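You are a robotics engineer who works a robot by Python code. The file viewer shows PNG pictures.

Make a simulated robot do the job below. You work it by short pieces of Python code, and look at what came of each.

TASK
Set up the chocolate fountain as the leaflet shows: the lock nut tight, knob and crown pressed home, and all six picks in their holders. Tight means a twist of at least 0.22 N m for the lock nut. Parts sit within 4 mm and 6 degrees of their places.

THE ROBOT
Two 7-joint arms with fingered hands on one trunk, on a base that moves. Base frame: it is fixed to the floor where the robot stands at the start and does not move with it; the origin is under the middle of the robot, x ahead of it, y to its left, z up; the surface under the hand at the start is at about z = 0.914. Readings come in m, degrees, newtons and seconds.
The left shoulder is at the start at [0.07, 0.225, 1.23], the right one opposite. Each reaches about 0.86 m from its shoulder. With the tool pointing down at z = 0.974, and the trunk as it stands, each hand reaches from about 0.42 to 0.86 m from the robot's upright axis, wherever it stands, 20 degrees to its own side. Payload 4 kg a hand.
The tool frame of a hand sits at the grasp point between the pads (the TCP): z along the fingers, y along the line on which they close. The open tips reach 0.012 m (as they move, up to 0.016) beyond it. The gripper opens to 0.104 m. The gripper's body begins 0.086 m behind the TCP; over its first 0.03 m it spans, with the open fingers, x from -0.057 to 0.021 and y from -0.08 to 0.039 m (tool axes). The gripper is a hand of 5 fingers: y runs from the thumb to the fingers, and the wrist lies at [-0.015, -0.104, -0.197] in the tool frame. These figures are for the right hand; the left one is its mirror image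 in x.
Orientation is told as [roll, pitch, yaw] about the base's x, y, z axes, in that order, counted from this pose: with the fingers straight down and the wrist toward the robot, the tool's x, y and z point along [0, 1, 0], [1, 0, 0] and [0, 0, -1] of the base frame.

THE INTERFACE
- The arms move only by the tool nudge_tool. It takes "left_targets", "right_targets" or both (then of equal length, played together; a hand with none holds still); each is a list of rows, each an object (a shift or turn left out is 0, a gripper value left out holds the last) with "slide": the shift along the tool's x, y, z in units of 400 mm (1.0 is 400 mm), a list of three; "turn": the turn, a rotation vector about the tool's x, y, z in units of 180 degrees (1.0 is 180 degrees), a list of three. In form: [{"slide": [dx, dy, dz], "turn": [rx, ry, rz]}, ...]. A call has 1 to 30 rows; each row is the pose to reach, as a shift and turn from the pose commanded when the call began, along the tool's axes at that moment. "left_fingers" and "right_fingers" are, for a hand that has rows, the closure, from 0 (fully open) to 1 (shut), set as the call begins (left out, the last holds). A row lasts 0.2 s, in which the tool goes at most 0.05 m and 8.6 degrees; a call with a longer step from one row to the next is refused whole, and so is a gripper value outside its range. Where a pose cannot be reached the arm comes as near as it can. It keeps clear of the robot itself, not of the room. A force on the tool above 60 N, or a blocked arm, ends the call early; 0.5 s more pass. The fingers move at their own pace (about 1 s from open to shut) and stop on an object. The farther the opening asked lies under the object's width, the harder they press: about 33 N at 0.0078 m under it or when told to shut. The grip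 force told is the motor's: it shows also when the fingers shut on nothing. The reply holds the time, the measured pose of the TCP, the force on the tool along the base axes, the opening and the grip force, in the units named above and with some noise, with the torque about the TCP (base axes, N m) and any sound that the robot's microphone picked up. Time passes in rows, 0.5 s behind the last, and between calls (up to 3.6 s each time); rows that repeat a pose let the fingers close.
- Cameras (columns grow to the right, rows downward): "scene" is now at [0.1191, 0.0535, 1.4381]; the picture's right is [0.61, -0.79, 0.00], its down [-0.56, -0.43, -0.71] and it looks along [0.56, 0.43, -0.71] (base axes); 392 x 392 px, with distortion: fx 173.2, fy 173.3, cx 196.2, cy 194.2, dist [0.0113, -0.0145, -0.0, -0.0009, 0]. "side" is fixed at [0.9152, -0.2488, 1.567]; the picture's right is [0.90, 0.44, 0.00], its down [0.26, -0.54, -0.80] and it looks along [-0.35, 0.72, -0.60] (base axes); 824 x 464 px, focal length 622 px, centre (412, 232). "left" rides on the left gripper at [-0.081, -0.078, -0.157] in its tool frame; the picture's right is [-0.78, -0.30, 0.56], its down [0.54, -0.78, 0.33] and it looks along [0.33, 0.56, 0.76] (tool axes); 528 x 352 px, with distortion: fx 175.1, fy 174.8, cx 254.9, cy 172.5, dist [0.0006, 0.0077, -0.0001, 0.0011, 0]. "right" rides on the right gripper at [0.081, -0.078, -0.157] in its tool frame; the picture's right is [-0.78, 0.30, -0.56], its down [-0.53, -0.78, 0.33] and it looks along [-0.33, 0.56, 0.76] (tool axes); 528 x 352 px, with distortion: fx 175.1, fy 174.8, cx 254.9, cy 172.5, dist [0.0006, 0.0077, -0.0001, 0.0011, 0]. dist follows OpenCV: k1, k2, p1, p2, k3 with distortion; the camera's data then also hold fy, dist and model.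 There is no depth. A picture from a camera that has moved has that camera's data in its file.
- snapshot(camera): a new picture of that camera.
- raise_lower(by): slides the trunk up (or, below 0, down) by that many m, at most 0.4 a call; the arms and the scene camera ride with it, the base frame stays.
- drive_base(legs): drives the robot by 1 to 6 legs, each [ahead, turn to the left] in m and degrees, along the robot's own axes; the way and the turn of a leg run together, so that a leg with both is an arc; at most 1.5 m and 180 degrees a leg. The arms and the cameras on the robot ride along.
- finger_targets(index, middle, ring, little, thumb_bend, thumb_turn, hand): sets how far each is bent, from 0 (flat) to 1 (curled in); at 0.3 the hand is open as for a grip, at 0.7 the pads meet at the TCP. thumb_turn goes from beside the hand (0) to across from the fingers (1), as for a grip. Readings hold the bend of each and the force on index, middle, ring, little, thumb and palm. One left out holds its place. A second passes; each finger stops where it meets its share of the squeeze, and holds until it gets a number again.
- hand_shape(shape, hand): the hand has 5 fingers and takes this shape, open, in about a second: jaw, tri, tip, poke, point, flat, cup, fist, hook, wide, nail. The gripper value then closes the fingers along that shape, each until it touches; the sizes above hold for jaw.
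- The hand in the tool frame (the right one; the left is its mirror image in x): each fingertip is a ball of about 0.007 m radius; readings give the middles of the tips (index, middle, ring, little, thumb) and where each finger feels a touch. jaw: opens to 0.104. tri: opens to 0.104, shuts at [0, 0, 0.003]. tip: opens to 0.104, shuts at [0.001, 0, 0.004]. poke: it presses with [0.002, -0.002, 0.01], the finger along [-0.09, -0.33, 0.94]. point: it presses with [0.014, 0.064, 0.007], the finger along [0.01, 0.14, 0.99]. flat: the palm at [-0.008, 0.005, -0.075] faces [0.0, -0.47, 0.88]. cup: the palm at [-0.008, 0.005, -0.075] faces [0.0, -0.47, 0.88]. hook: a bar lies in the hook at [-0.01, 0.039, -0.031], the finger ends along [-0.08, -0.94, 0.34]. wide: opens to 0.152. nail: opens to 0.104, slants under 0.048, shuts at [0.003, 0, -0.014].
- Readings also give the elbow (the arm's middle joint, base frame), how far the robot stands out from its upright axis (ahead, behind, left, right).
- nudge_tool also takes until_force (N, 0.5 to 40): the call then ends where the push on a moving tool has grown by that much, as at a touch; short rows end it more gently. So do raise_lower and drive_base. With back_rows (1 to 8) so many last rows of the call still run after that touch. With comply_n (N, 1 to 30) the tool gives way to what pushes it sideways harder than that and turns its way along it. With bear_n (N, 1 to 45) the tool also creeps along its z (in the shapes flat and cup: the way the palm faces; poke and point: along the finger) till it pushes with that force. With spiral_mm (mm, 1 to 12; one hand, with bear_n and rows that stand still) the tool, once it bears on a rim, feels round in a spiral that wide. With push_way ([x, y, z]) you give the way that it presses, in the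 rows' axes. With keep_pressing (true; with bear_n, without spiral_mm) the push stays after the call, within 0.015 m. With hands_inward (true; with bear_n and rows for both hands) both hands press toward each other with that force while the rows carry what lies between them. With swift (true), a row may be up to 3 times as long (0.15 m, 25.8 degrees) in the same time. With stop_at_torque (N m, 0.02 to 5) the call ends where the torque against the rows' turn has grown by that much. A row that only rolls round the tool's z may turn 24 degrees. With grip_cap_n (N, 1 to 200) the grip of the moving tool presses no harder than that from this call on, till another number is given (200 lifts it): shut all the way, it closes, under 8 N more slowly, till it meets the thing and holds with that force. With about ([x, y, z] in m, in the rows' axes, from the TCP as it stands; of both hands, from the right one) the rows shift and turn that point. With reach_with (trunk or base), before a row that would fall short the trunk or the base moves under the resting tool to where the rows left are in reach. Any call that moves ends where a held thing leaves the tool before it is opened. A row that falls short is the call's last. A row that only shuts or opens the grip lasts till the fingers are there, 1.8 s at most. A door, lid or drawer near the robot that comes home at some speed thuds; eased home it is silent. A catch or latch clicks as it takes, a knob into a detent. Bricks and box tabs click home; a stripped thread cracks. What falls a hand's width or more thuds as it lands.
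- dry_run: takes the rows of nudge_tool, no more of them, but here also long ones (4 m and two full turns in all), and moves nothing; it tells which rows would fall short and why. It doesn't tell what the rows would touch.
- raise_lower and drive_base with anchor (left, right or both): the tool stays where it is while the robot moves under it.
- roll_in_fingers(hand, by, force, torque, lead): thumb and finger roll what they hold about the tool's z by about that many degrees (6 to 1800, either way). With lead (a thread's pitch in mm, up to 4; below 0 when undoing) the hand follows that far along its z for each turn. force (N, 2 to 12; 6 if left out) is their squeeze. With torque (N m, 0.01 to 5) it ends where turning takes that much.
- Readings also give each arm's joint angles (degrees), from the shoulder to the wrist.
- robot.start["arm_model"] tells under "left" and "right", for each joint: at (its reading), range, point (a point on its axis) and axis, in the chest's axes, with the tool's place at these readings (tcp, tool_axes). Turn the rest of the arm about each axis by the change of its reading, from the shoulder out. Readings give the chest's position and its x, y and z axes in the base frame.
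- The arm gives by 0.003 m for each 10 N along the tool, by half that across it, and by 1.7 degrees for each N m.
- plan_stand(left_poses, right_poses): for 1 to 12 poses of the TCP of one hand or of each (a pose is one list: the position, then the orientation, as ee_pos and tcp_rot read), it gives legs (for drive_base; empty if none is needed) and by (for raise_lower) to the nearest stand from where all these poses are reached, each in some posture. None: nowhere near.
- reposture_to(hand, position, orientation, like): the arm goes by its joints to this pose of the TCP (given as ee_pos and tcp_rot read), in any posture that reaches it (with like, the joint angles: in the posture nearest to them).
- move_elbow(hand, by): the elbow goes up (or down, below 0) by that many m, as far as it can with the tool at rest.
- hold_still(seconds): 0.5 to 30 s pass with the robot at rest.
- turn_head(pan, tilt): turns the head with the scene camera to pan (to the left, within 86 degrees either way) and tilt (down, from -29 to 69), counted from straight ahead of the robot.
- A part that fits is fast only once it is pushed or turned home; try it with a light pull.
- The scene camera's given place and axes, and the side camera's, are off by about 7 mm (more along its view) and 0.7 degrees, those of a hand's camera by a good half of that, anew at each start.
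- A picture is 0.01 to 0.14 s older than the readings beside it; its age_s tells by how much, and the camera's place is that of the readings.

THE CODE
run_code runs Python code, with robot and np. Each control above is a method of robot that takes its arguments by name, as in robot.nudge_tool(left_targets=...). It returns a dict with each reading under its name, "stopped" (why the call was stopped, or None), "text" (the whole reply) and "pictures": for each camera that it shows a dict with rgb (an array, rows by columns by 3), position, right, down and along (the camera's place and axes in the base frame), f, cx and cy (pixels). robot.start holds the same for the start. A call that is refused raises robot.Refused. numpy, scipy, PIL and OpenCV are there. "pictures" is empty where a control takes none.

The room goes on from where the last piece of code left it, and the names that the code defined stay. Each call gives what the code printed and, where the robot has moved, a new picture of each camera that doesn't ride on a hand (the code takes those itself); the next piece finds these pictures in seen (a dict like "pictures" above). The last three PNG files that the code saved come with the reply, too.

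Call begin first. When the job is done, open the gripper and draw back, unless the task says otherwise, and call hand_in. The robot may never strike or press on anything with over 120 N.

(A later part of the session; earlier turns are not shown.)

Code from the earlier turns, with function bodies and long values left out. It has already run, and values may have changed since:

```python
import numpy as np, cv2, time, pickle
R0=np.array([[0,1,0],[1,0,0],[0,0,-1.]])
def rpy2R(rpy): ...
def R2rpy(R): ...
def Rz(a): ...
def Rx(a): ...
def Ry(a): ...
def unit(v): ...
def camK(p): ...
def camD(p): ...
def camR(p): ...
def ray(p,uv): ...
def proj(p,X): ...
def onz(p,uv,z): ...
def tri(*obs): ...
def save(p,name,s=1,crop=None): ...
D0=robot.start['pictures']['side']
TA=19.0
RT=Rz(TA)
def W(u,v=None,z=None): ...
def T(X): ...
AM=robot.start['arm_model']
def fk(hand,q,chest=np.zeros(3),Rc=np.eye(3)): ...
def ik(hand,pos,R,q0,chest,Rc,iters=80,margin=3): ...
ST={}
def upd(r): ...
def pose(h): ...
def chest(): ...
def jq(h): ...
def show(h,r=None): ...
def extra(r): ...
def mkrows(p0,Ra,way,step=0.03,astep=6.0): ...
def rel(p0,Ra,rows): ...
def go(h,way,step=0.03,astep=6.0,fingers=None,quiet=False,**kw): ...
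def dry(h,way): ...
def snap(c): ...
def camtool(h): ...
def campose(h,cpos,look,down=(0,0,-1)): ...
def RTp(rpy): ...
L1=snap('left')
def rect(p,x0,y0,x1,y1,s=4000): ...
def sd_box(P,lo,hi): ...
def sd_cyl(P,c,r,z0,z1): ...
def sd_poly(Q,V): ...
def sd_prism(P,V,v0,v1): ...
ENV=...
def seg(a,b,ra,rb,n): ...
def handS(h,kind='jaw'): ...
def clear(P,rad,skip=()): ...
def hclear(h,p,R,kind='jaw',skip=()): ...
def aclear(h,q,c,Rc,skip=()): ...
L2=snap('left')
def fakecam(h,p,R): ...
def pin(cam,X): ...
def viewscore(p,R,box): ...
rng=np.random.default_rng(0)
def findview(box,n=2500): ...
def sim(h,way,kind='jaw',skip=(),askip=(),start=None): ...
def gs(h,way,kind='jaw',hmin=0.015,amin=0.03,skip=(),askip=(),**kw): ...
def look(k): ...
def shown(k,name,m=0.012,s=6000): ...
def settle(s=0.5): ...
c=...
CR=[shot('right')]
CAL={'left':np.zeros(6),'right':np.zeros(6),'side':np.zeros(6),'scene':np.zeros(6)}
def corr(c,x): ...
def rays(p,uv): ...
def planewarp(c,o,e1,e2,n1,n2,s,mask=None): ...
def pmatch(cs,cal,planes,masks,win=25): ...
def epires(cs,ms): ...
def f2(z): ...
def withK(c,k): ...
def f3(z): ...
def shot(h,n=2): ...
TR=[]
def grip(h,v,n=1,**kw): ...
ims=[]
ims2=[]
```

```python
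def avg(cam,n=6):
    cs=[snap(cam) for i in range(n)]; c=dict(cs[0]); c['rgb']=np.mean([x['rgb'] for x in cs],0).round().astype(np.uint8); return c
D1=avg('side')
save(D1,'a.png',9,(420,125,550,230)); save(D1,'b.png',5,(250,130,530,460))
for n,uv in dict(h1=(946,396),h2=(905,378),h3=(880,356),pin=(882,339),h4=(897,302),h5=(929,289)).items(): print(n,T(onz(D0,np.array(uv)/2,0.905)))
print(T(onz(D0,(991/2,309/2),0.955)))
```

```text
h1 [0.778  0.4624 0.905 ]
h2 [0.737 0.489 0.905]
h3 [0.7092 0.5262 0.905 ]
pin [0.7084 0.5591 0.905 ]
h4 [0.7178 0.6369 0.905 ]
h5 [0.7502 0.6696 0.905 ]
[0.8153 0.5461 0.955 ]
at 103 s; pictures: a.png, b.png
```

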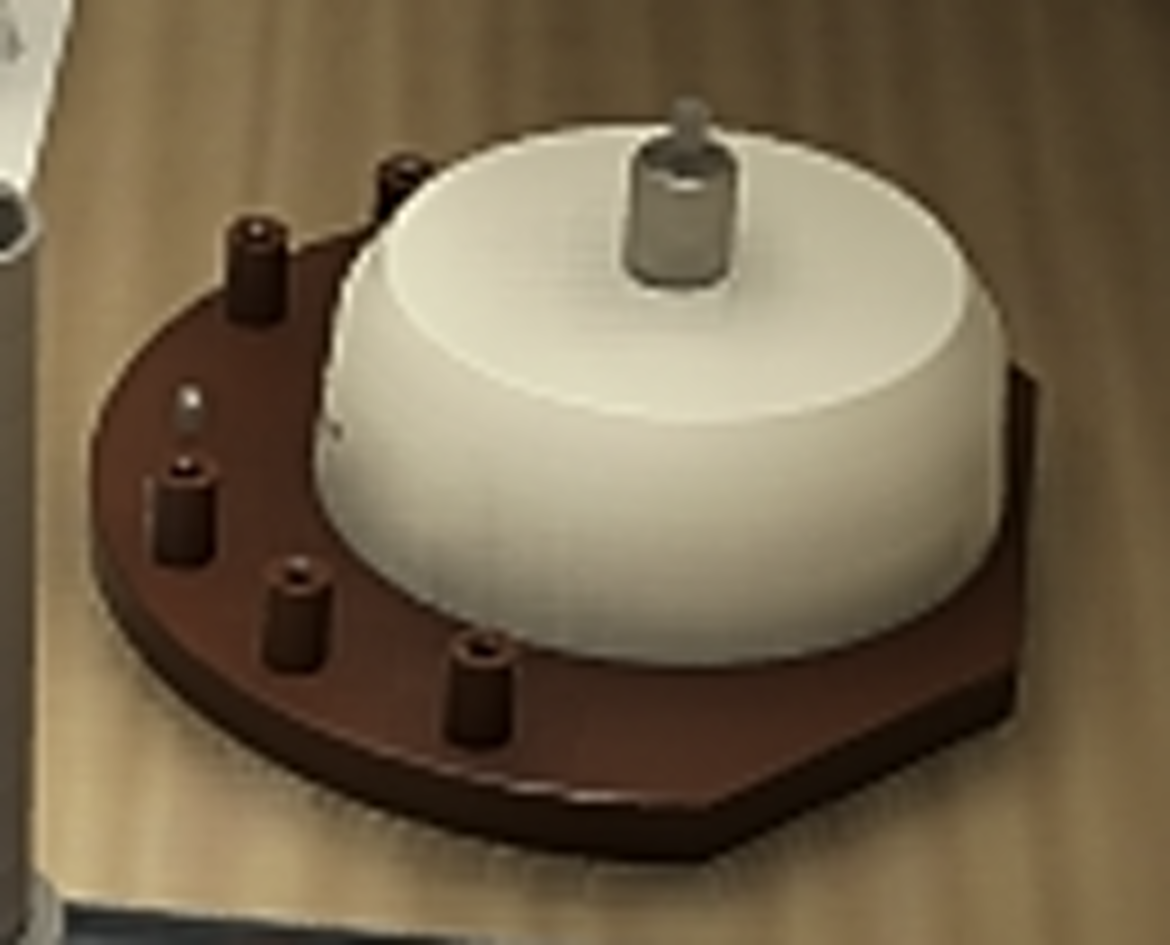

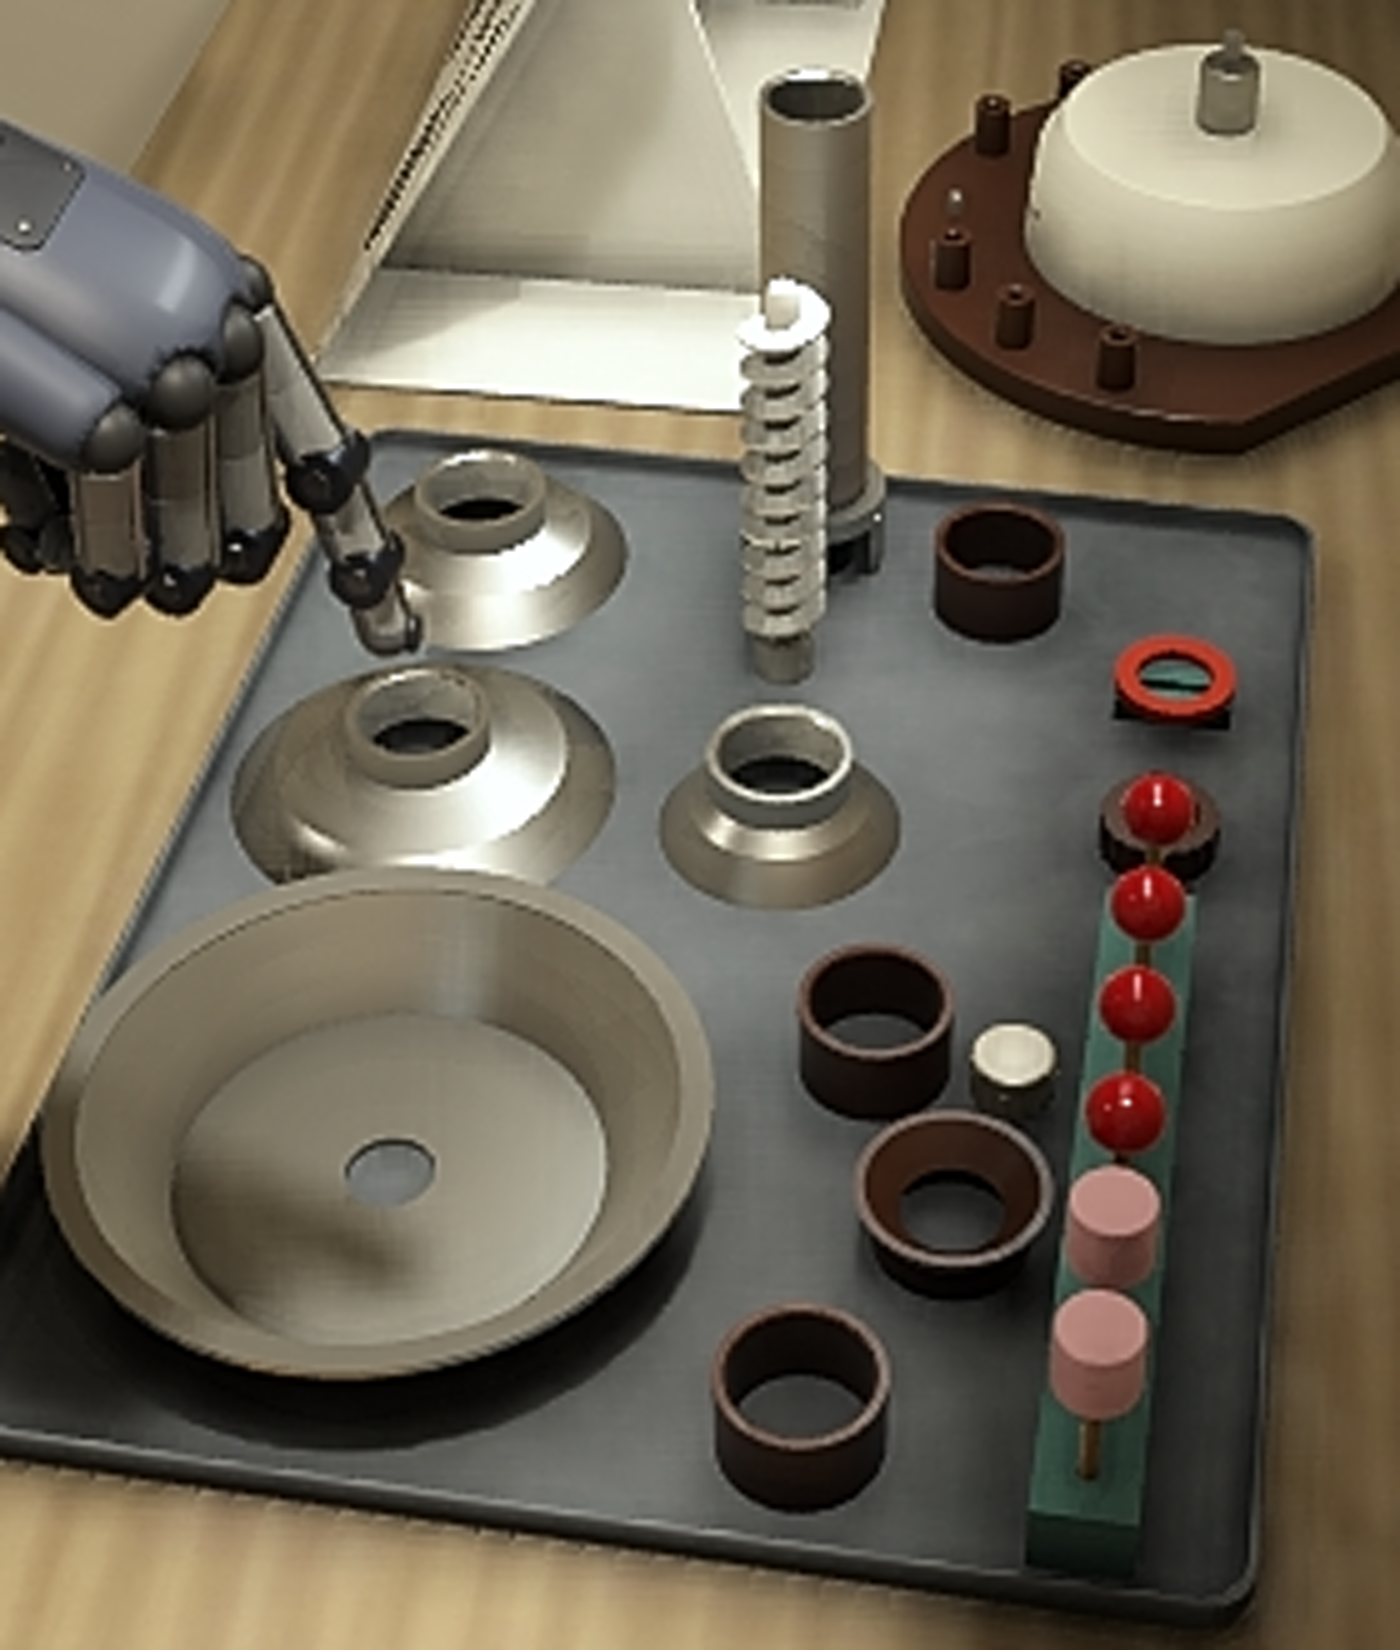

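```python
def draw_circ(im,c,X,r,s,off,col):
    uv=(proj(c,X)-off)*s+(s-1)/2; d=(X-c['position'])@camR(c)[:,2]
    for a,rr,dd in zip(uv,r,d): cv2.circle(im,(int(a[0]),int(a[1])),int(rr/dd*c['f']*s),col,1,cv2.LINE_AA)
def crop_at(c,X,half,s):
    u=proj(c,X)[0].round().astype(int); off=u-half
    M=np.array([[s,0,-off[0]*s+(s-1)/2],[0,s,-off[1]*s+(s-1)/2]],float)
    return cv2.warpAffine(c['rgb'],M,(int(2*half*s),int(2*half*s)),flags=cv2.INTER_CUBIC),off
HP=[]
grip('right',0.75,3)
for p,a in [((0.56,0.0,1.12),(0,0,0)),((0.56,0.03,1.12),(45,0,0)),((0.58,0.02,1.12),(0,0,40)),((0.56,-0.08,1.12),(0,0,-60))]:
    gs('right',(W(p),RTp(a)),quiet=True); settle(); HP.append((avg('side',2),)+pose('right'))
def tipS(h,w=0.025,tri3=False):
    y=w/2+0.007
    S=[seg([-0.015,-0.104,-0.197],[-0.015,-0.104,-0.197],0.045,0.045,1),seg([-0.015,-0.08,-0.165],[-0.015,-0.062,-0.141],0.04,0.042,2),
       seg([-0.005,-0.04,-0.112],[0.004,0.012,-0.075],0.024,0.017,4),seg([-0.027,-0.04,-0.112],[-0.04,0.012,-0.08],0.024,0.016,4),seg([-0.018,-0.02,-0.095],[-0.018,0.015,-0.075],0.022,0.017,2),
       seg([0.081,-0.078,-0.165],[0.03,-0.075,-0.155],0.024,0.009,4),seg([0.085,-0.09,-0.195],[0.03,-0.10,-0.185],0.007,0.007,4)]
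    def finger(x0,x1):
        a=[x0,0.02,-0.066]; b=[(x0+x1)/2,0.03+0.25*y,-0.031-0.05*y]; c=[x1,0.012+0.78*y,-0.011]; d=[x1,y,0.004]
        return [seg(a,b,0.011,0.0095,4),seg(b,c,0.0095,0.0085,3)[1:],seg(c,d,0.0085,0.007,3)[1:]]
    S+=finger(0.012,0.009 if tri3 else 0.0)
    if tri3: S+=finger(-0.007,-0.009)
    for x,dz in ((-0.008,0),(-0.027,-0.003),(-0.044,-0.012))[1 if tri3 else 0:]:
        S+=[seg([x,0.02,-0.066+dz],[x,0.015,-0.026+dz],0.011,0.0095,4),seg([x,0.015,-0.026+dz],[x,-0.01,-0.033+dz],0.0095,0.0085,3)[1:]]
    a=[0.003,-0.025,-0.085]; b=[0.002,-0.028-0.35*y,-0.045]; c=[0,-0.014-0.78*y,-0.017]; d=[0,-y,0.003]
    S+=[seg(a,b,0.018,0.012,4),seg(b,c,0.011,0.009,3)[1:],seg(c,d,0.009,0.007,3)[1:]]
    S=np.vstack(S)
    if h=='left': S[:,0]*=-1
    return S
def overlay():
    ims=[]
    for c,p,R in HP:
        c=corr(c,CAL['side']); S=tipS('right'); X=S[:,:3]@R.T+p
        im,off=crop_at(c,p+R@[0,-0.04,-0.09],135,3); draw_circ(im,c,X,S[:,3],3,off,(0,255,0)); ims.append(im)
    save(np.vstack([np.hstack(ims[:2]),np.hstack(ims[2:])]),'a.png')
overlay()
```

```text
at 118 s; pictures: scene, side, a.png
```

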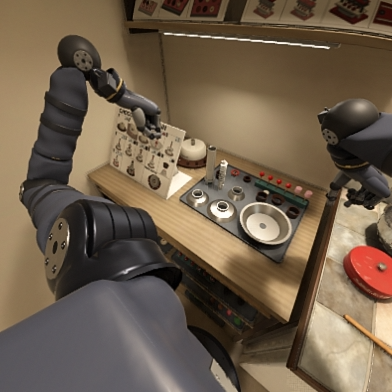

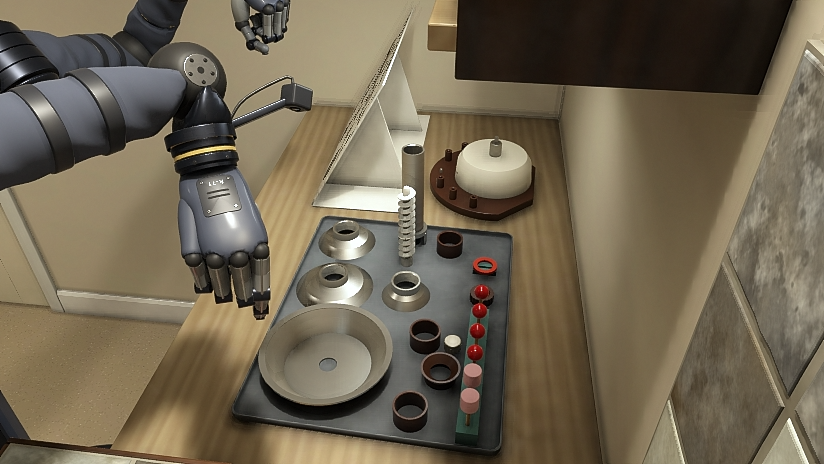

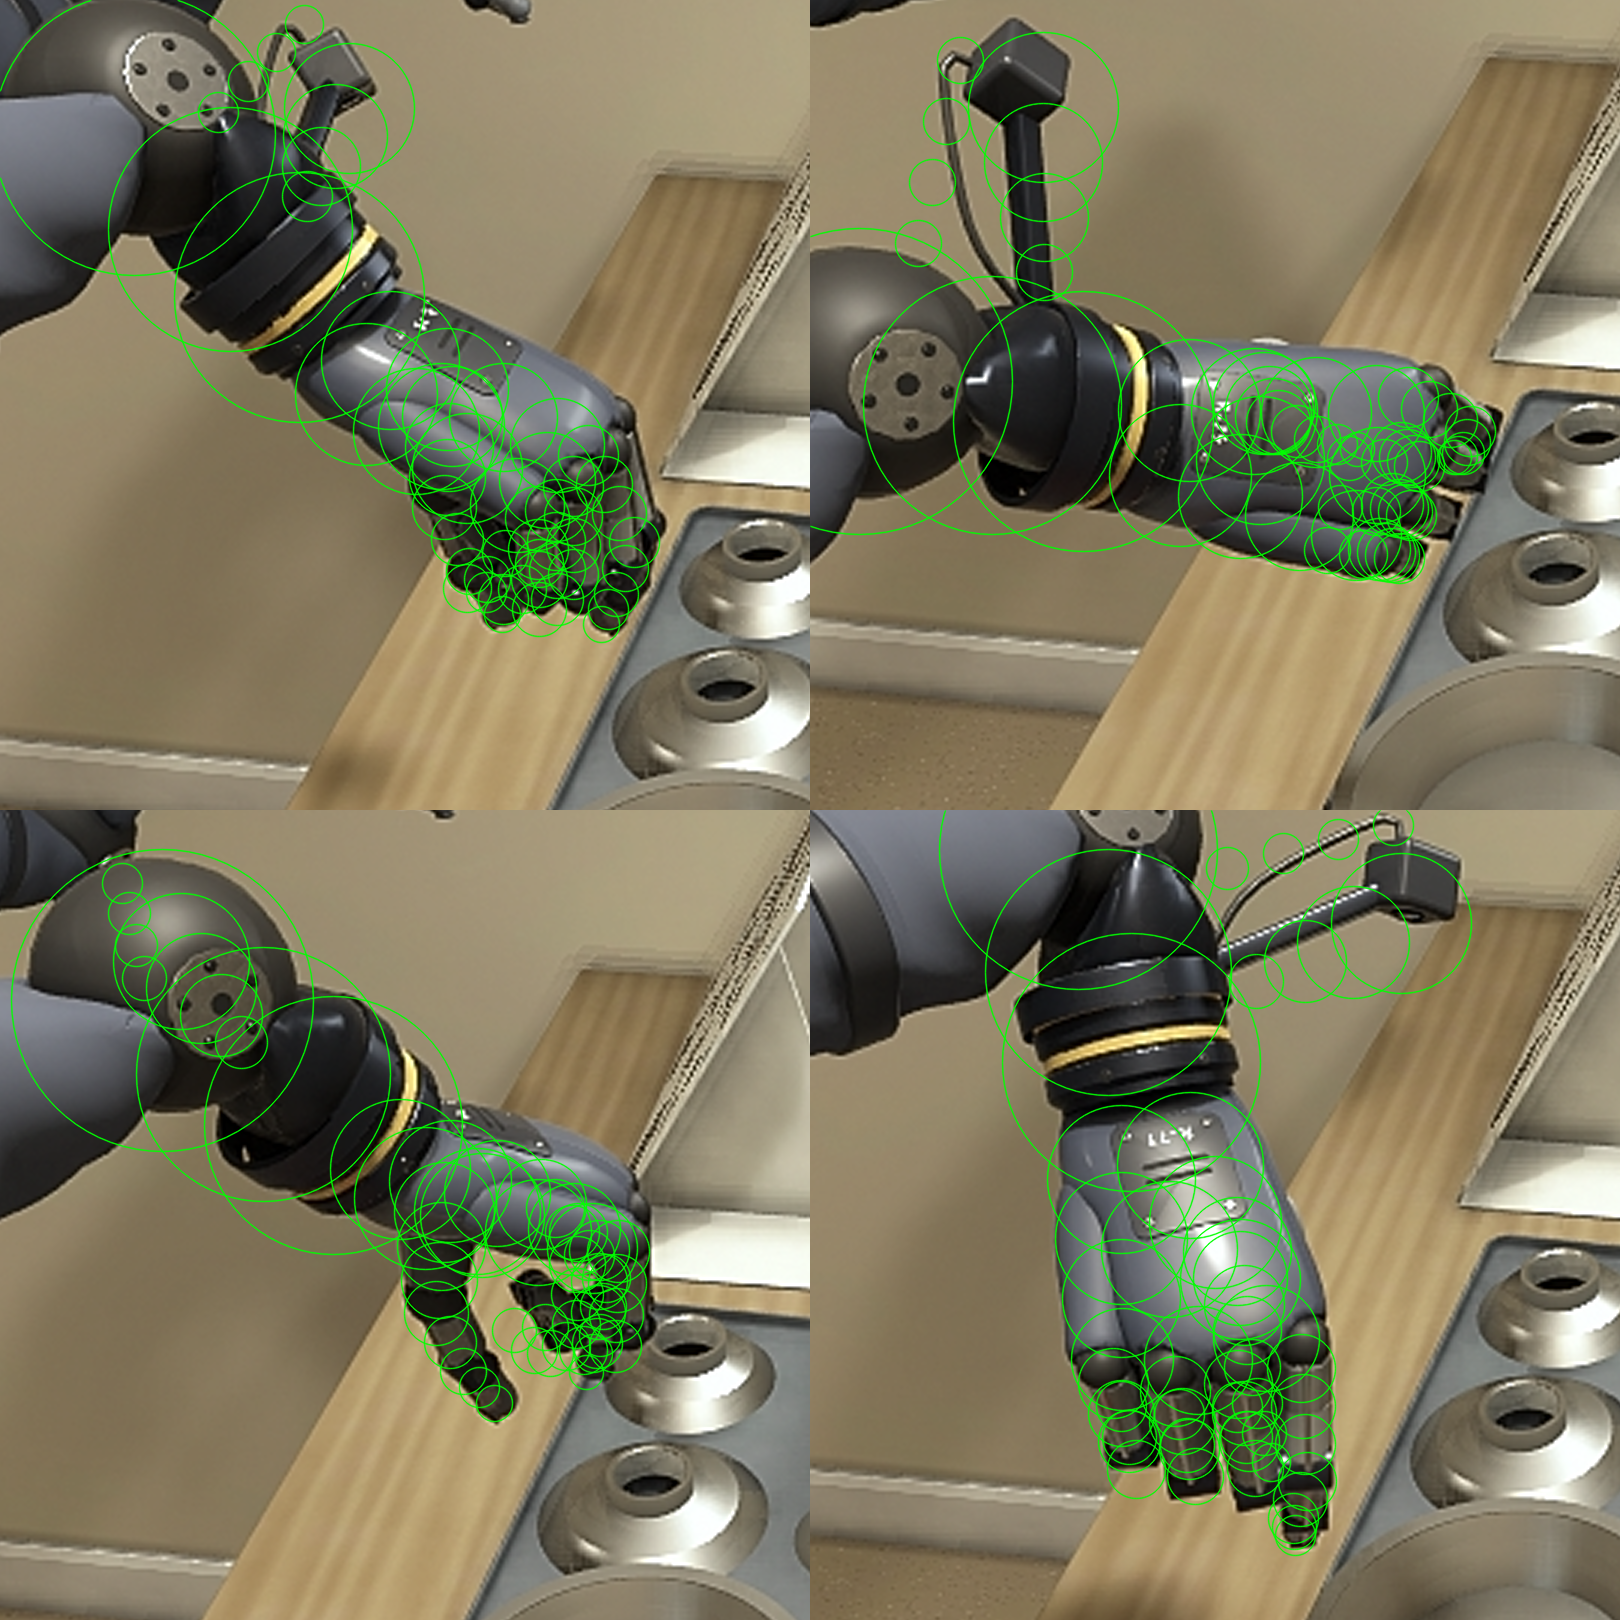

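```python
h6=r'''
_A={h:dict(P=np.array(AM[h]['point']),A=np.array([unit(a) for a in AM[h]['axis']]),at=np.array(AM[h]['at']),rg=np.array(AM[h]['range']),tcp=np.array(AM[h]['tcp']),Rt=np.array(AM[h]['tool_axes']).T) for h in AM}
for h in _A:
    K=np.array([[[0,-a[2],a[1]],[a[2],0,-a[0]],[-a[1],a[0],0]] for a in _A[h]['A']]); _A[h]['K']=K; _A[h]['K2']=K@K
I3=np.eye(3)
def fk(hand,q,chest=np.zeros(3),Rc=I3):
    m=_A[hand]; th=np.radians(np.asarray(q)-m['at'])
    Ri=I3+np.sin(th)[:,None,None]*m['K']+(1-np.cos(th))[:,None,None]*m['K2']
    R=Rc; t=chest; pts=np.empty((7,3)); axs=np.empty((7,3))
    for i in range(7):
        p=m['P'][i]; pts[i]=R@p+t; axs[i]=R@m['A'][i]; R=R@Ri[i]; t=pts[i]-R@p
    return R@m['tcp']+t,R@m['Rt'],pts,axs
def logR(R):
    v=np.array([R[2,1]-R[1,2],R[0,2]-R[2,0],R[1,0]-R[0,1]])/2; s=np.sqrt(v@v); c=(np.trace(R)-1)/2
    return v*(np.arctan2(s,c)/s) if s>1e-9 else v
def ik(hand,pos,R,q0,chest,Rc,iters=50,margin=3):
    q=np.array(q0,float); rg=_A[hand]['rg']; E=1e-4*np.eye(6)
    for it in range(iters):
        p,Rt,pts,axs=fk(hand,q,chest,Rc)
        e=np.concatenate([pos-p,0.3*logR(R@Rt.T)])
        if e@e<4e-8: break
        d=p-pts; J=np.vstack([axs[:,1]*d[:,2]-axs[:,2]*d[:,1],axs[:,2]*d[:,0]-axs[:,0]*d[:,2],axs[:,0]*d[:,1]-axs[:,1]*d[:,0],0.3*axs.T])
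        dq=np.degrees(J.T@np.linalg.solve(J@J.T+E,e))
        lim=((q<=rg[:,0]+margin)&(dq<0))|((q>=rg[:,1]-margin)&(dq>0))
        if lim.any():
            J[:,lim]=0; dq=np.degrees(J.T@np.linalg.solve(J@J.T+E,e))
        dq*=min(1,25/(np.abs(dq).max()+1e-9))
        q=np.clip(q+dq,rg[:,0]+margin,rg[:,1]-margin)
    return q,np.sqrt(e@e)
def tipS(h,w=0.025,tri3=False):
    y=w/2+0.007
    S=[seg([-0.015,-0.104,-0.197],[-0.015,-0.104,-0.197],0.042,0.042,1),seg([-0.015,-0.08,-0.165],[-0.015,-0.062,-0.141],0.036,0.038,2),
       seg([-0.005,-0.04,-0.112],[0.006,0.012,-0.075],0.024,0.017,4),seg([-0.027,-0.04,-0.112],[-0.04,0.012,-0.08],0.024,0.016,4),seg([-0.018,-0.02,-0.097],[-0.018,0.018,-0.075],0.022,0.017,2),
       seg([0.083,-0.082,-0.167],[0.083,-0.082,-0.167],0.021,0.021,1),seg([0.065,-0.08,-0.163],[0.03,-0.075,-0.155],0.008,0.008,3),seg([0.085,-0.09,-0.19],[0.03,-0.09,-0.175],0.006,0.006,4)]
    def finger(x0,x1):
        a=[x0,0.024,-0.068]; b=[(x0+x1)/2,0.03+0.3*y,-0.031-0.05*y]; c=[x1,0.012+0.78*y,-0.011]; d=[x1,y,0.004]
        return [seg(a,b,0.011,0.0095,4),seg(b,c,0.0095,0.0085,3)[1:],seg(c,d,0.0085,0.007,3)[1:]]
    S+=finger(0.013,0.009 if tri3 else 0.0)
    if tri3: S+=finger(-0.007,-0.009)
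    for x,dz in ((-0.008,0),(-0.027,-0.003),(-0.045,-0.013))[1 if tri3 else 0:]:
        S+=[seg([x,0.024,-0.068+dz],[x,0.025,-0.028+dz],0.011,0.0095,4),seg([x,0.025,-0.028+dz],[x,0.003,-0.032+dz],0.0095,0.0085,3)[1:],seg([x,-0.004,-0.047+dz],[x,0,0],0.007,0,1)]
    a=[0.003,-0.025,-0.085]; b=[0.002,-0.028-0.35*y,-0.045]; c=[0,-0.014-0.78*y,-0.017]; d=[0,-y,0.003]
    S+=[seg(a,b,0.018,0.012,4),seg(b,c,0.011,0.009,3)[1:],seg(c,d,0.009,0.007,3)[1:]]
    S=np.vstack(S)
    if h=='left': S[:,0]*=-1
    return S
def aclear(h,q,c,Rc,skip=()):
    p,R,pts,_=fk(h,q,c,Rc)
    S=np.vstack([seg(pts[1],pts[3],0.07,0.06,6),seg(pts[3],pts[4],0.06,0.055,3),seg(pts[4],pts[5],0.055,0.042,9)])
    return clear(T(S[:,:3]),S[:,3],skip)
def standc(s):
    return W(s[0],s[1],s[3]),Rz(TA+s[2])
def GR(h,yaw,tilt=0,pitch=0):
    return RT@Rz(yaw)@Rx(tilt if h=='right' else -tilt)@Ry(pitch)@R0
def iksols(h,p,R,c,Rc,n=10,margin=8,skip=()):
    rg=_A[h]['rg']; out=[]
    wr=p+R@np.array([-0.015 if h=='right' else 0.015,-0.104,-0.197]); sh=c+Rc@_A[h]['P'][1]
    if np.linalg.norm(wr-sh)>0.64: return out
    for i in range(n):
        q,e=ik(h,p,R,rng.uniform(rg[:,0]*0.8,rg[:,1]*0.8),c,Rc,margin=margin)
        if e<1e-3: out.append((aclear(h,q,c,Rc,skip),q.round()))
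    return sorted(out,key=lambda t:-t[0][0])
'''
open('h6.py','w').write(h6); exec(h6)
for h in ('left','right'):
    q=np.array(_A[h]['at']); 
    print(h,[ (e,round(float(np.linalg.norm(np.diff(fk(h,np.r_[q[:3],e,q[4:]])[2][[1,5]],axis=0))),3)) for e in (2,10,20,30,40,60,90,140)])
F=np.array([0.81,0.57]); KA=175.5
ENV0=dict(ENV)
def setenv(stage):
    for k in ('base','dome','tube','auger','tray','bowl','tower'): ENV.pop(k,None)
    ENV['base']=lambda P:sd_cyl(P,F,0.13,0.87,0.885); ENV['dome']=lambda P:sd_cyl(P,F,0.078,0.87,0.945)
    if stage<5: ENV['auger']=ENV0['auger']
    if stage<6: ENV['tube']=ENV0['tube']
    if stage>10: ENV['bowl']=lambda P:sd_cyl(P,F,0.091,0.96,0.985); ENV['tower']=lambda P:np.minimum(sd_cyl(P,F,0.06,0.98,1.04),sd_cyl(P,F,0.048,0.98,1.16))
def holder(a,r=0.11): return F+r*np.array([np.cos(np.radians(KA+a)),np.sin(np.radians(KA+a))])
t0=time.time()
for nm,stage,pos,w in [('knob',2,np.r_[holder(0),0.897],0.035)]+[('pick%d'%a,11,np.r_[holder(a),0.96],0.03) for a in(-76,-53,-30,30,53,76)]:
    setenv(stage)
    for h in('left','right'):
        S=tipS(h,w); out={}
        for yaw in range(-90,181,15):
            b=max((hclear(h,W(pos),GR(h,yaw,t),S,skip=('base',))[:2]+(t,) for t in(-30,-15,0,15,30,45,60)))
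            if b[0]>0.004: out[yaw]=(round(b[0]*1000),b[2])
        print(nm,h,pos.round(3),out)
print(time.time()-t0)
```

```text
left [(2, 0.641), (10, 0.641), (20, 0.637), (30, 0.629), (40, 0.615), (60, 0.574), (90, 0.481), (140, 0.257)]
right [(2, 0.641), (10, 0.641), (20, 0.637), (30, 0.629), (40, 0.615), (60, 0.574), (90, 0.481), (140, 0.257)]
knob left [0.7   0.579 0.897] {90: (7, 0)}
knob right [0.7   0.579 0.897] {-90: (7, 0), 135: (4, -15)}
pick-76 left [0.792 0.678 0.96 ] {0: (10, 15), 15: (12, 15), 30: (6, 15), 165: (4, -15), 180: (9, -30)}
pick-76 right [0.792 0.678 0.96 ] {0: (9, -30), 15: (8, -30), 30: (6, -15), 180: (10, 15)}
pick-53 left [0.751 0.663 0.96 ] {}
pick-53 right [0.751 0.663 0.96 ] {}
pick-30 left [0.719 0.632 0.96 ] {}
pick-30 right [0.719 0.632 0.96 ] {}
pick30 left [0.711 0.523 0.96 ] {105: (4, 0), 120: (9, 0), 135: (6, 15)}
pick30 right [0.711 0.523 0.96 ] {105: (8, -30), 120: (11, -30), 135: (6, -15)}
pick53 left [0.737 0.488 0.96 ] {120: (7, 15), 135: (12, 15), 150: (9, 15)}
pick53 right [0.737 0.488 0.96 ] {-45: (4, -15), 120: (6, -30), 135: (10, -30), 150: (8, -30)}
pick76 left [0.775 0.466 0.96 ] {-30: (6, -15), -15: (6, -30), 0: (6, -30), 150: (9, 15), 165: (12, 15), 180: (7, 15)}
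pick76 right [0.775 0.466 0.96 ] {-30: (8, 45), -15: (11, 30), 0: (7, 15), 150: (8, -30), 165: (12, -30), 180: (7, -15)}
1.0901496410369873
at 118 s; pictures: none, as the robot has not moved
```

```python
def evalstand(h,s,tasks,n=8):
    c,Rc=standc(s); out=[]
    for stage,pos,Rs in tasks:
        setenv(stage); b=-1
        for R in Rs:
            so=iksols(h,W(pos),R,c,Rc,n)
            if so: b=max(b,so[0][0][0])
        out.append(round(b*1000) if b>-1 else None)
    return out
def tasksfor(h):
    y=(lambda l,r:l if h=='left' else r)
    return [(2,np.r_[holder(0),0.897],y([GR(h,90,0),GR(h,90,0,15)],[GR(h,-90,0),GR(h,-90,0,20),GR(h,120,-15)])),
     (4,np.r_[F,0.96],[GR(h,60,0),GR(h,80,0)]),
     (7,np.r_[F,1.0],y([GR(h,110,40),GR(h,125,40)],[GR(h,0,40),GR(h,15,40)])),
     (7,np.r_[F,1.17],y([GR(h,110,40),GR(h,125,40)],[GR(h,0,40),GR(h,15,40)])),
     (7,np.r_[F,1.27],y([GR(h,110,80),GR(h,90,80)],[GR(h,-10,80),GR(h,-30,80)])),
     (11,np.r_[holder(76),0.96],y([GR(h,150,15)],[GR(h,-15,30)])),
     (11,np.r_[holder(53),0.96],y([GR(h,125,15)],[GR(h,-30,30)])),
     (11,np.r_[holder(30),0.96],y([GR(h,115,5)],[GR(h,110,-30)]))]
t0=time.time()
for h,psis,v0s in(('left',(-90,-60,-30),(0.15,0.3)),('right',(30,60,90),(0.2,0.35))):
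    for psi in psis:
        for v0 in v0s:
            for z in(1.28,1.42):
                print(h,psi,v0,z,evalstand(h,(0.06,v0,psi,z),tasksfor(h)))
print(time.time()-t0)
```

```text
left -90 0.15 1.28 [6, -12, 98, 40, 106, 96, 106, 70]
left -90 0.15 1.42 [None, None, 85, 40, 91, None, 106, 69]
left -90 0.3 1.28 [12, 90, 97, 40, 107, 95, 106, 70]
left -90 0.3 1.42 [10, 86, 73, 37, 106, 95, 68, 52]
left -60 0.15 1.28 [10, 79, 92, 40, 106, 95, 106, 66]
left -60 0.15 1.42 [6, 78, 96, 40, 102, 96, 104, 65]
left -60 0.3 1.28 [15, 89, 67, 40, 98, 95, 106, 65]
left -60 0.3 1.42 [13, 69, 70, 40, 102, 76, 101, 60]
left -30 0.15 1.28 [4, 75, 86, 40, 110, 95, 103, 66]
left -30 0.15 1.42 [-4, 68, 82, 40, 97, None, 102, 65]
left -30 0.3 1.28 [1, 72, 72, 40, 110, 83, 91, 59]
left -30 0.3 1.42 [-1, 77, 70, 40, 110, None, 67, 54]
right 30 0.2 1.28 [None, None, 36, 44, 110, 23, -29, 26]
right 30 0.2 1.42 [None, None, None, 44, 109, 23, -29, 26]
right 30 0.35 1.28 [-7, 56, 80, 44, 108, 23, -29, 26]
right 30 0.35 1.42 [None, None, 71, 44, 83, 23, -29, 26]
right 60 0.2 1.28 [28, 78, 87, 44, 110, 23, -29, 26]
right 60 0.2 1.42 [21, 71, 78, 44, 108, 23, -29, 26]
right 60 0.35 1.28 [25, 64, 85, 44, 105, 23, -29, 26]
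right 60 0.35 1.42 [35, 84, 85, 44, 110, 23, -29, 26]
right 90 0.2 1.28 [34, 93, 86, 44, 110, 23, -29, 26]
right 90 0.2 1.42 [5, 89, 84, 44, 108, -8, -29, 26]
right 90 0.35 1.28 [34, 84, 78, 44, 79, 23, -29, 26]
right 90 0.35 1.42 [38, 76, 70, 44, 95, 23, -29, 26]
8.565015077590942
at 118 s; pictures: none, as the robot has not moved
```

```python
ENV.clear(); ENV.update(ENV0)
c,Rc=chest()
for h,p,a in [('right',(0.33,-0.27,1.08),(0,-35,20)),('right',(0.36,-0.25,1.12),(20,-45,20)),('left',(0.36,0.25,1.12),(-20,-45,-20))]:
    so=iksols(h,np.array(p),rpy2R(a),c,Rc,20,margin=12)
    for cl,q in so[:12]: print(h,p,cl,q,fk(h,q,c,Rc)[2][[3,5]].round(2).tolist())
print(jq('left'),jq('right'))
```

```text
[ -44.2   60.8   97.5  117.3   94.1 -105.5   -2.3] [ 106.4  -12.9  -96.    64.3 -105.2  104.8  -67.3]
at 118 s; pictures: none, as the robot has not moved
```

```python
for h,qs in [('right',[[10,15,0,110,0,0,0],[0,15,-10,110,-60,20,-60],[0,20,-20,115,-90,30,-90],[0,20,-20,115,-90,60,-90],[-10,20,-20,125,-90,40,-90]]),('left',[[0,20,20,115,90,-30,0],[-10,20,20,125,90,-60,0],[-10,20,20,125,90,-60,-90],[-10,20,20,125,90,-60,90]])]:
    for q in qs:
        p,R,pts,_=fk(h,q,c,Rc); print(h,q,p.round(2),R2rpy(R).round(),pts[[3,5]].round(2).tolist())
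```

```text
right [10, 15, 0, 110, 0, 0, 0] [ 0.63 -0.26  1.13] [-66. -74.  63.] [[0.14, -0.31, 0.92], [0.42, -0.29, 1.06]]
right [0, 15, -10, 110, -60, 20, -60] [ 0.56 -0.15  1.08] [-142.   22.   68.] [[0.09, -0.31, 0.91], [0.38, -0.23, 0.98]]
right [0, 20, -20, 115, -90, 30, -90] [ 0.48 -0.02  1.05] [145.  42.  28.] [[0.09, -0.33, 0.92], [0.36, -0.2, 0.99]]
right [0, 20, -20, 115, -90, 60, -90] [0.39 0.02 1.  ] [137.  53.  49.] [[0.09, -0.33, 0.92], [0.36, -0.2, 0.99]]
right [-10, 20, -20, 125, -90, 40, -90] [0.38 0.01 1.05] [147.  44.  41.] [[0.03, -0.33, 0.92], [0.3, -0.19, 1.0]]
left [0, 20, 20, 115, 90, -30, 0] [0.55 0.29 1.12] [-83. -36.  36.] [[0.09, 0.34, 0.92], [0.36, 0.4, 1.06]]
left [-10, 20, 20, 125, 90, -60, 0] [0.43 0.19 1.03] [-61. -26.  -3.] [[0.03, 0.34, 0.93], [0.31, 0.37, 1.06]]
left [-10, 20, 20, 125, 90, -60, -90] [0.47 0.22 1.01] [ 49. -35. -84.] [[0.03, 0.34, 0.93], [0.31, 0.37, 1.06]]
left [-10, 20, 20, 125, 90, -60, 90] [0.46 0.2  1.08] [-124.   43.   -5.] [[0.03, 0.34, 0.93], [0.31, 0.37, 1.06]]
at 118 s; pictures: none, as the robot has not moved
```

```python
print(sim('right',(np.array([0.44,-0.25,1.14]),rpy2R([0,0,-20]))))
print(sim('left',(np.array([0.38,0.40,1.19]),rpy2R([0,-15,0])),'fist'))
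gs('right',(np.array([0.44,-0.25,1.14]),rpy2R([0,0,-20])))
gs('left',(np.array([0.38,0.40,1.19]),rpy2R([0,-15,0])),'fist')
r=upd(robot.raise_lower(by=0.08)); settle(); print(ST['stands out'],ST['chest position'],ST['robot x, y, heading'])
def curstand():
    x,y,hd=ST['robot x, y, heading']; t=T([x,y,0]); return np.array([t[0],t[1],hd-TA,ST['chest position'][2]])
def simdrive(legs,kinds=('fist','jaw')):
    s=curstand(); worst={}
    for d,a in legs:
        n=int(max(abs(d)/0.02,abs(a)/4))+1
        for i in range(n):
            hd=np.radians(s[2]+a/n/2); s=s+[d/n*np.cos(hd),d/n*np.sin(hd),a/n,0]; c,Rc=standc(s)
            for h,k in zip(('left','right'),kinds):
                p,R,_,_=fk(h,jq(h),c,Rc)
                worst[h+'H']=min(worst.get(h+'H',(9,)),hclear(h,p,R,k)); worst[h+'A']=min(worst.get(h+'A',(9,)),aclear(h,jq(h),c,Rc))
    return s,worst
print(simdrive([[0,95],[0.225,0],[0,-131]]))
```

```text
((0.08, 'cstuff', 27), (0.2222, 'shelf', 17), np.float64(0.0), array([ 114.,   64.,  -93.,  134., -107.,   95.,  -93.]))
((0.1487, 'leaflet', 30), (0.2693, 'table', 5), np.float64(0.0), array([-44.,  72.,  83., 136.,  82., -80.,  29.]))
[right t=121.6] T[ 0.3319 -0.3818  1.1378] rpyT[  0.3  -0.1 -39.2] F[0.4 0.3 0.7] M[-0.02 -0.03  0.  ] w=0.0262 g=0.0 ff=[0.0, 0.1, 0.1, 0.0, 0.0, 0.1] q=[121.2, 64.3, -100.7, 134.6, -105.2, 92.3, -92.0] elb[ 0.031 -0.555  1.313] stop=None
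   >> right joints allow a turn about the tool's z of: [290.0, -60.0]
   sim ((0.08, 'cstuff', 27), (0.2222, 'shelf', 17), np.float64(0.0), array([ 114.,   64.,  -93.,  134., -107.,   95.,  -93.])) now arm (0.3282, 'cstuff', 17)
[left t=123.6] T[0.4882 0.2546 1.1897] rpyT[  0.2 -15.  -19.2] F[ 0.3  0.2 -0.9] M[ 0.   -0.02  0.01] w=0.0 g=0.0 ff=[0.0, 0.0, 0.0, 0.1, 0.0, 0.0] q=[-43.2, 72.2, 82.9, 136.2, 82.4, -80.6, 28.7] elb[0.195 0.512 1.17 ] stop=None
   >> left joints allow a turn about the tool's z of: [210.0, -60.0]
   sim ((0.1491, 'leaflet', 30), (0.268, 'table', 5), np.float64(0.0), array([-44.,  72.,  83., 136.,  82., -80.,  29.])) now arm (0.277, 'table', 5)
[0.485, 0.27, 0.612, 0.579] [-0.0003, 0.0001, 1.3103] [-0.002, -0.0011, -0.1]
(array([  0.0526,   0.2178, -55.1   ,   1.3103]), {'leftH': (0.0965, 'shelf', 12), 'leftA': (0.0952, 'leaflet', 5), 'rightH': (0.0806, 'leaflet', 27), 'rightA': (0.0729, 'shelf', 5)})
at 126 s; pictures: scene, side
```

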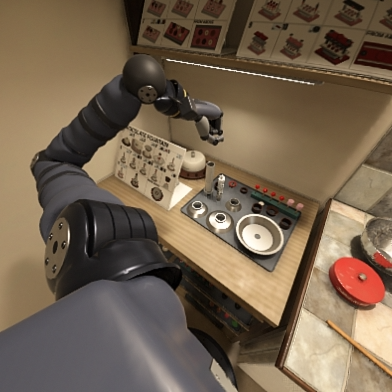

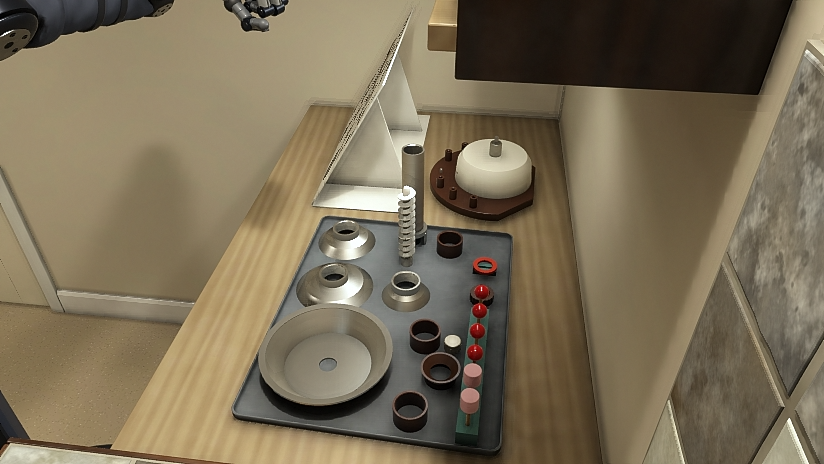

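```python
def drive(d,a):
    r=upd(robot.drive_base(legs=[[d,a]])); print(curstand(),r['stopped'],extra(r)); return r
r=drive(0,95)
if not r['stopped']:
    s=curstand(); print(simdrive([[0.225,0],[0,-131]]))
    r=drive(0.225,0)
    if not r['stopped']: r=drive(0,-55-curstand()[2])
upd(robot.turn_head(pan=70,tilt=45)); print(ST['stands out'])
```

```text
[ 0.0034 -0.0042 74.7     1.3103] None 
(array([  0.0628,   0.2128, -56.3   ,   1.3103]), {'leftH': (0.0877, 'shelf', 12), 'leftA': (0.0844, 'leaflet', 5), 'rightH': (0.0766, 'leaflet', 33), 'rightA': (0.0626, 'shelf', 5)})
[ 0.0453  0.1724 74.8     1.3103] stopped in leg 1: the robot was blocked (the scanner: something stands in the base's way); the commanded pose is now the measured one stops so far: 1 | stopped in leg 1: the robot was blocked (the scanner: something stands in the base's way); the commanded pose is now the measured one
[0.486, 0.27, 0.612, 0.579]
at 137 s; pictures: scene, side
```

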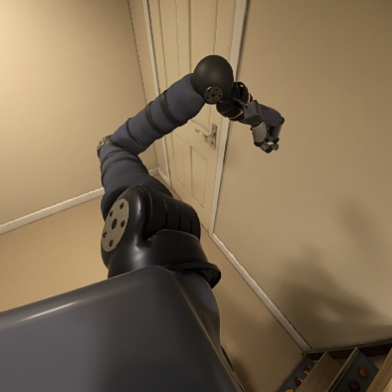

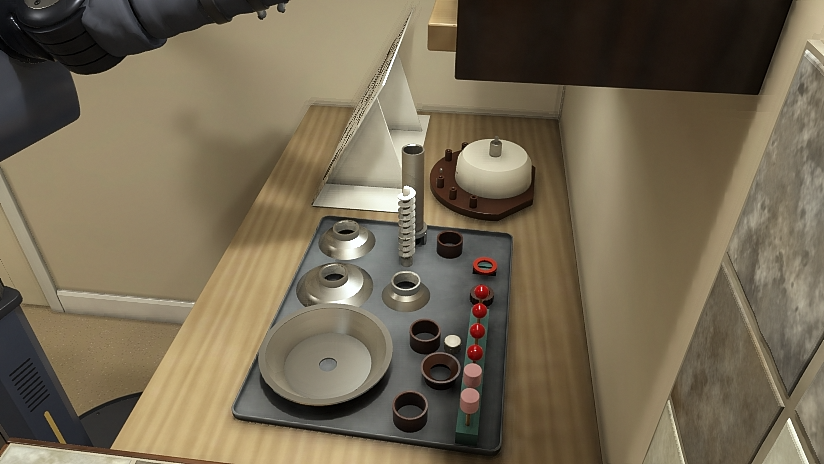

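```python
print(simdrive([[0,16],[0.05,0],[0,-146]]))
r=drive(0,91-curstand()[2])
if not r['stopped']:
    r=drive(0.05,0)
    if not r['stopped']: r=drive(0,-55-curstand()[2])
upd(robot.turn_head(pan=70,tilt=45)); print(ST['stands out'])
```

```text
(array([  0.0446,   0.2224, -55.2   ,   1.3103]), {'leftH': (0.0965, 'lwall', 30), 'leftA': (0.0973, 'lwall', 5), 'rightH': (0.0836, 'leaflet', 27), 'rightA': (0.0808, 'shelf', 5)})
[ 0.0451  0.1706 76.8     1.3103] stopped in leg 1: the robot was blocked (the scanner: something stands in the base's way); the commanded pose is now the measured one stops so far: 2 | stopped in leg 1: the robot was blocked (the scanner: something stands in the base's way); the commanded pose is now the measured one
[0.486, 0.27, 0.612, 0.579]
at 141 s; pictures: scene, side
```

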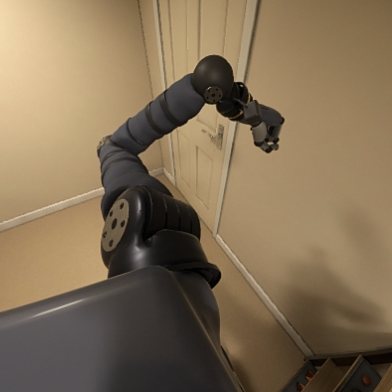

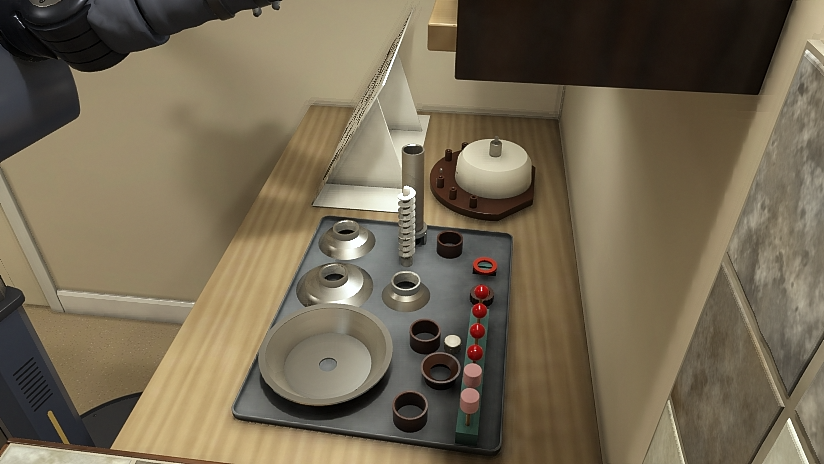

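```python
ims=[]
for pan,tilt in [(-30,69),(-80,69)]:
    upd(robot.turn_head(pan=pan,tilt=tilt)); ims.append(snap('scene'))
save(np.hstack([i['rgb'] for i in ims]),'a.png',2)
cr=shot('right'); cl=shot('left'); save(np.hstack([cl['rgb'],cr['rgb']]),'b.png',1.7)
c=CR[4]; save(c,'c.png',3)
```

```text
at 145 s; pictures: scene, side, a.png, b.png, c.png
```

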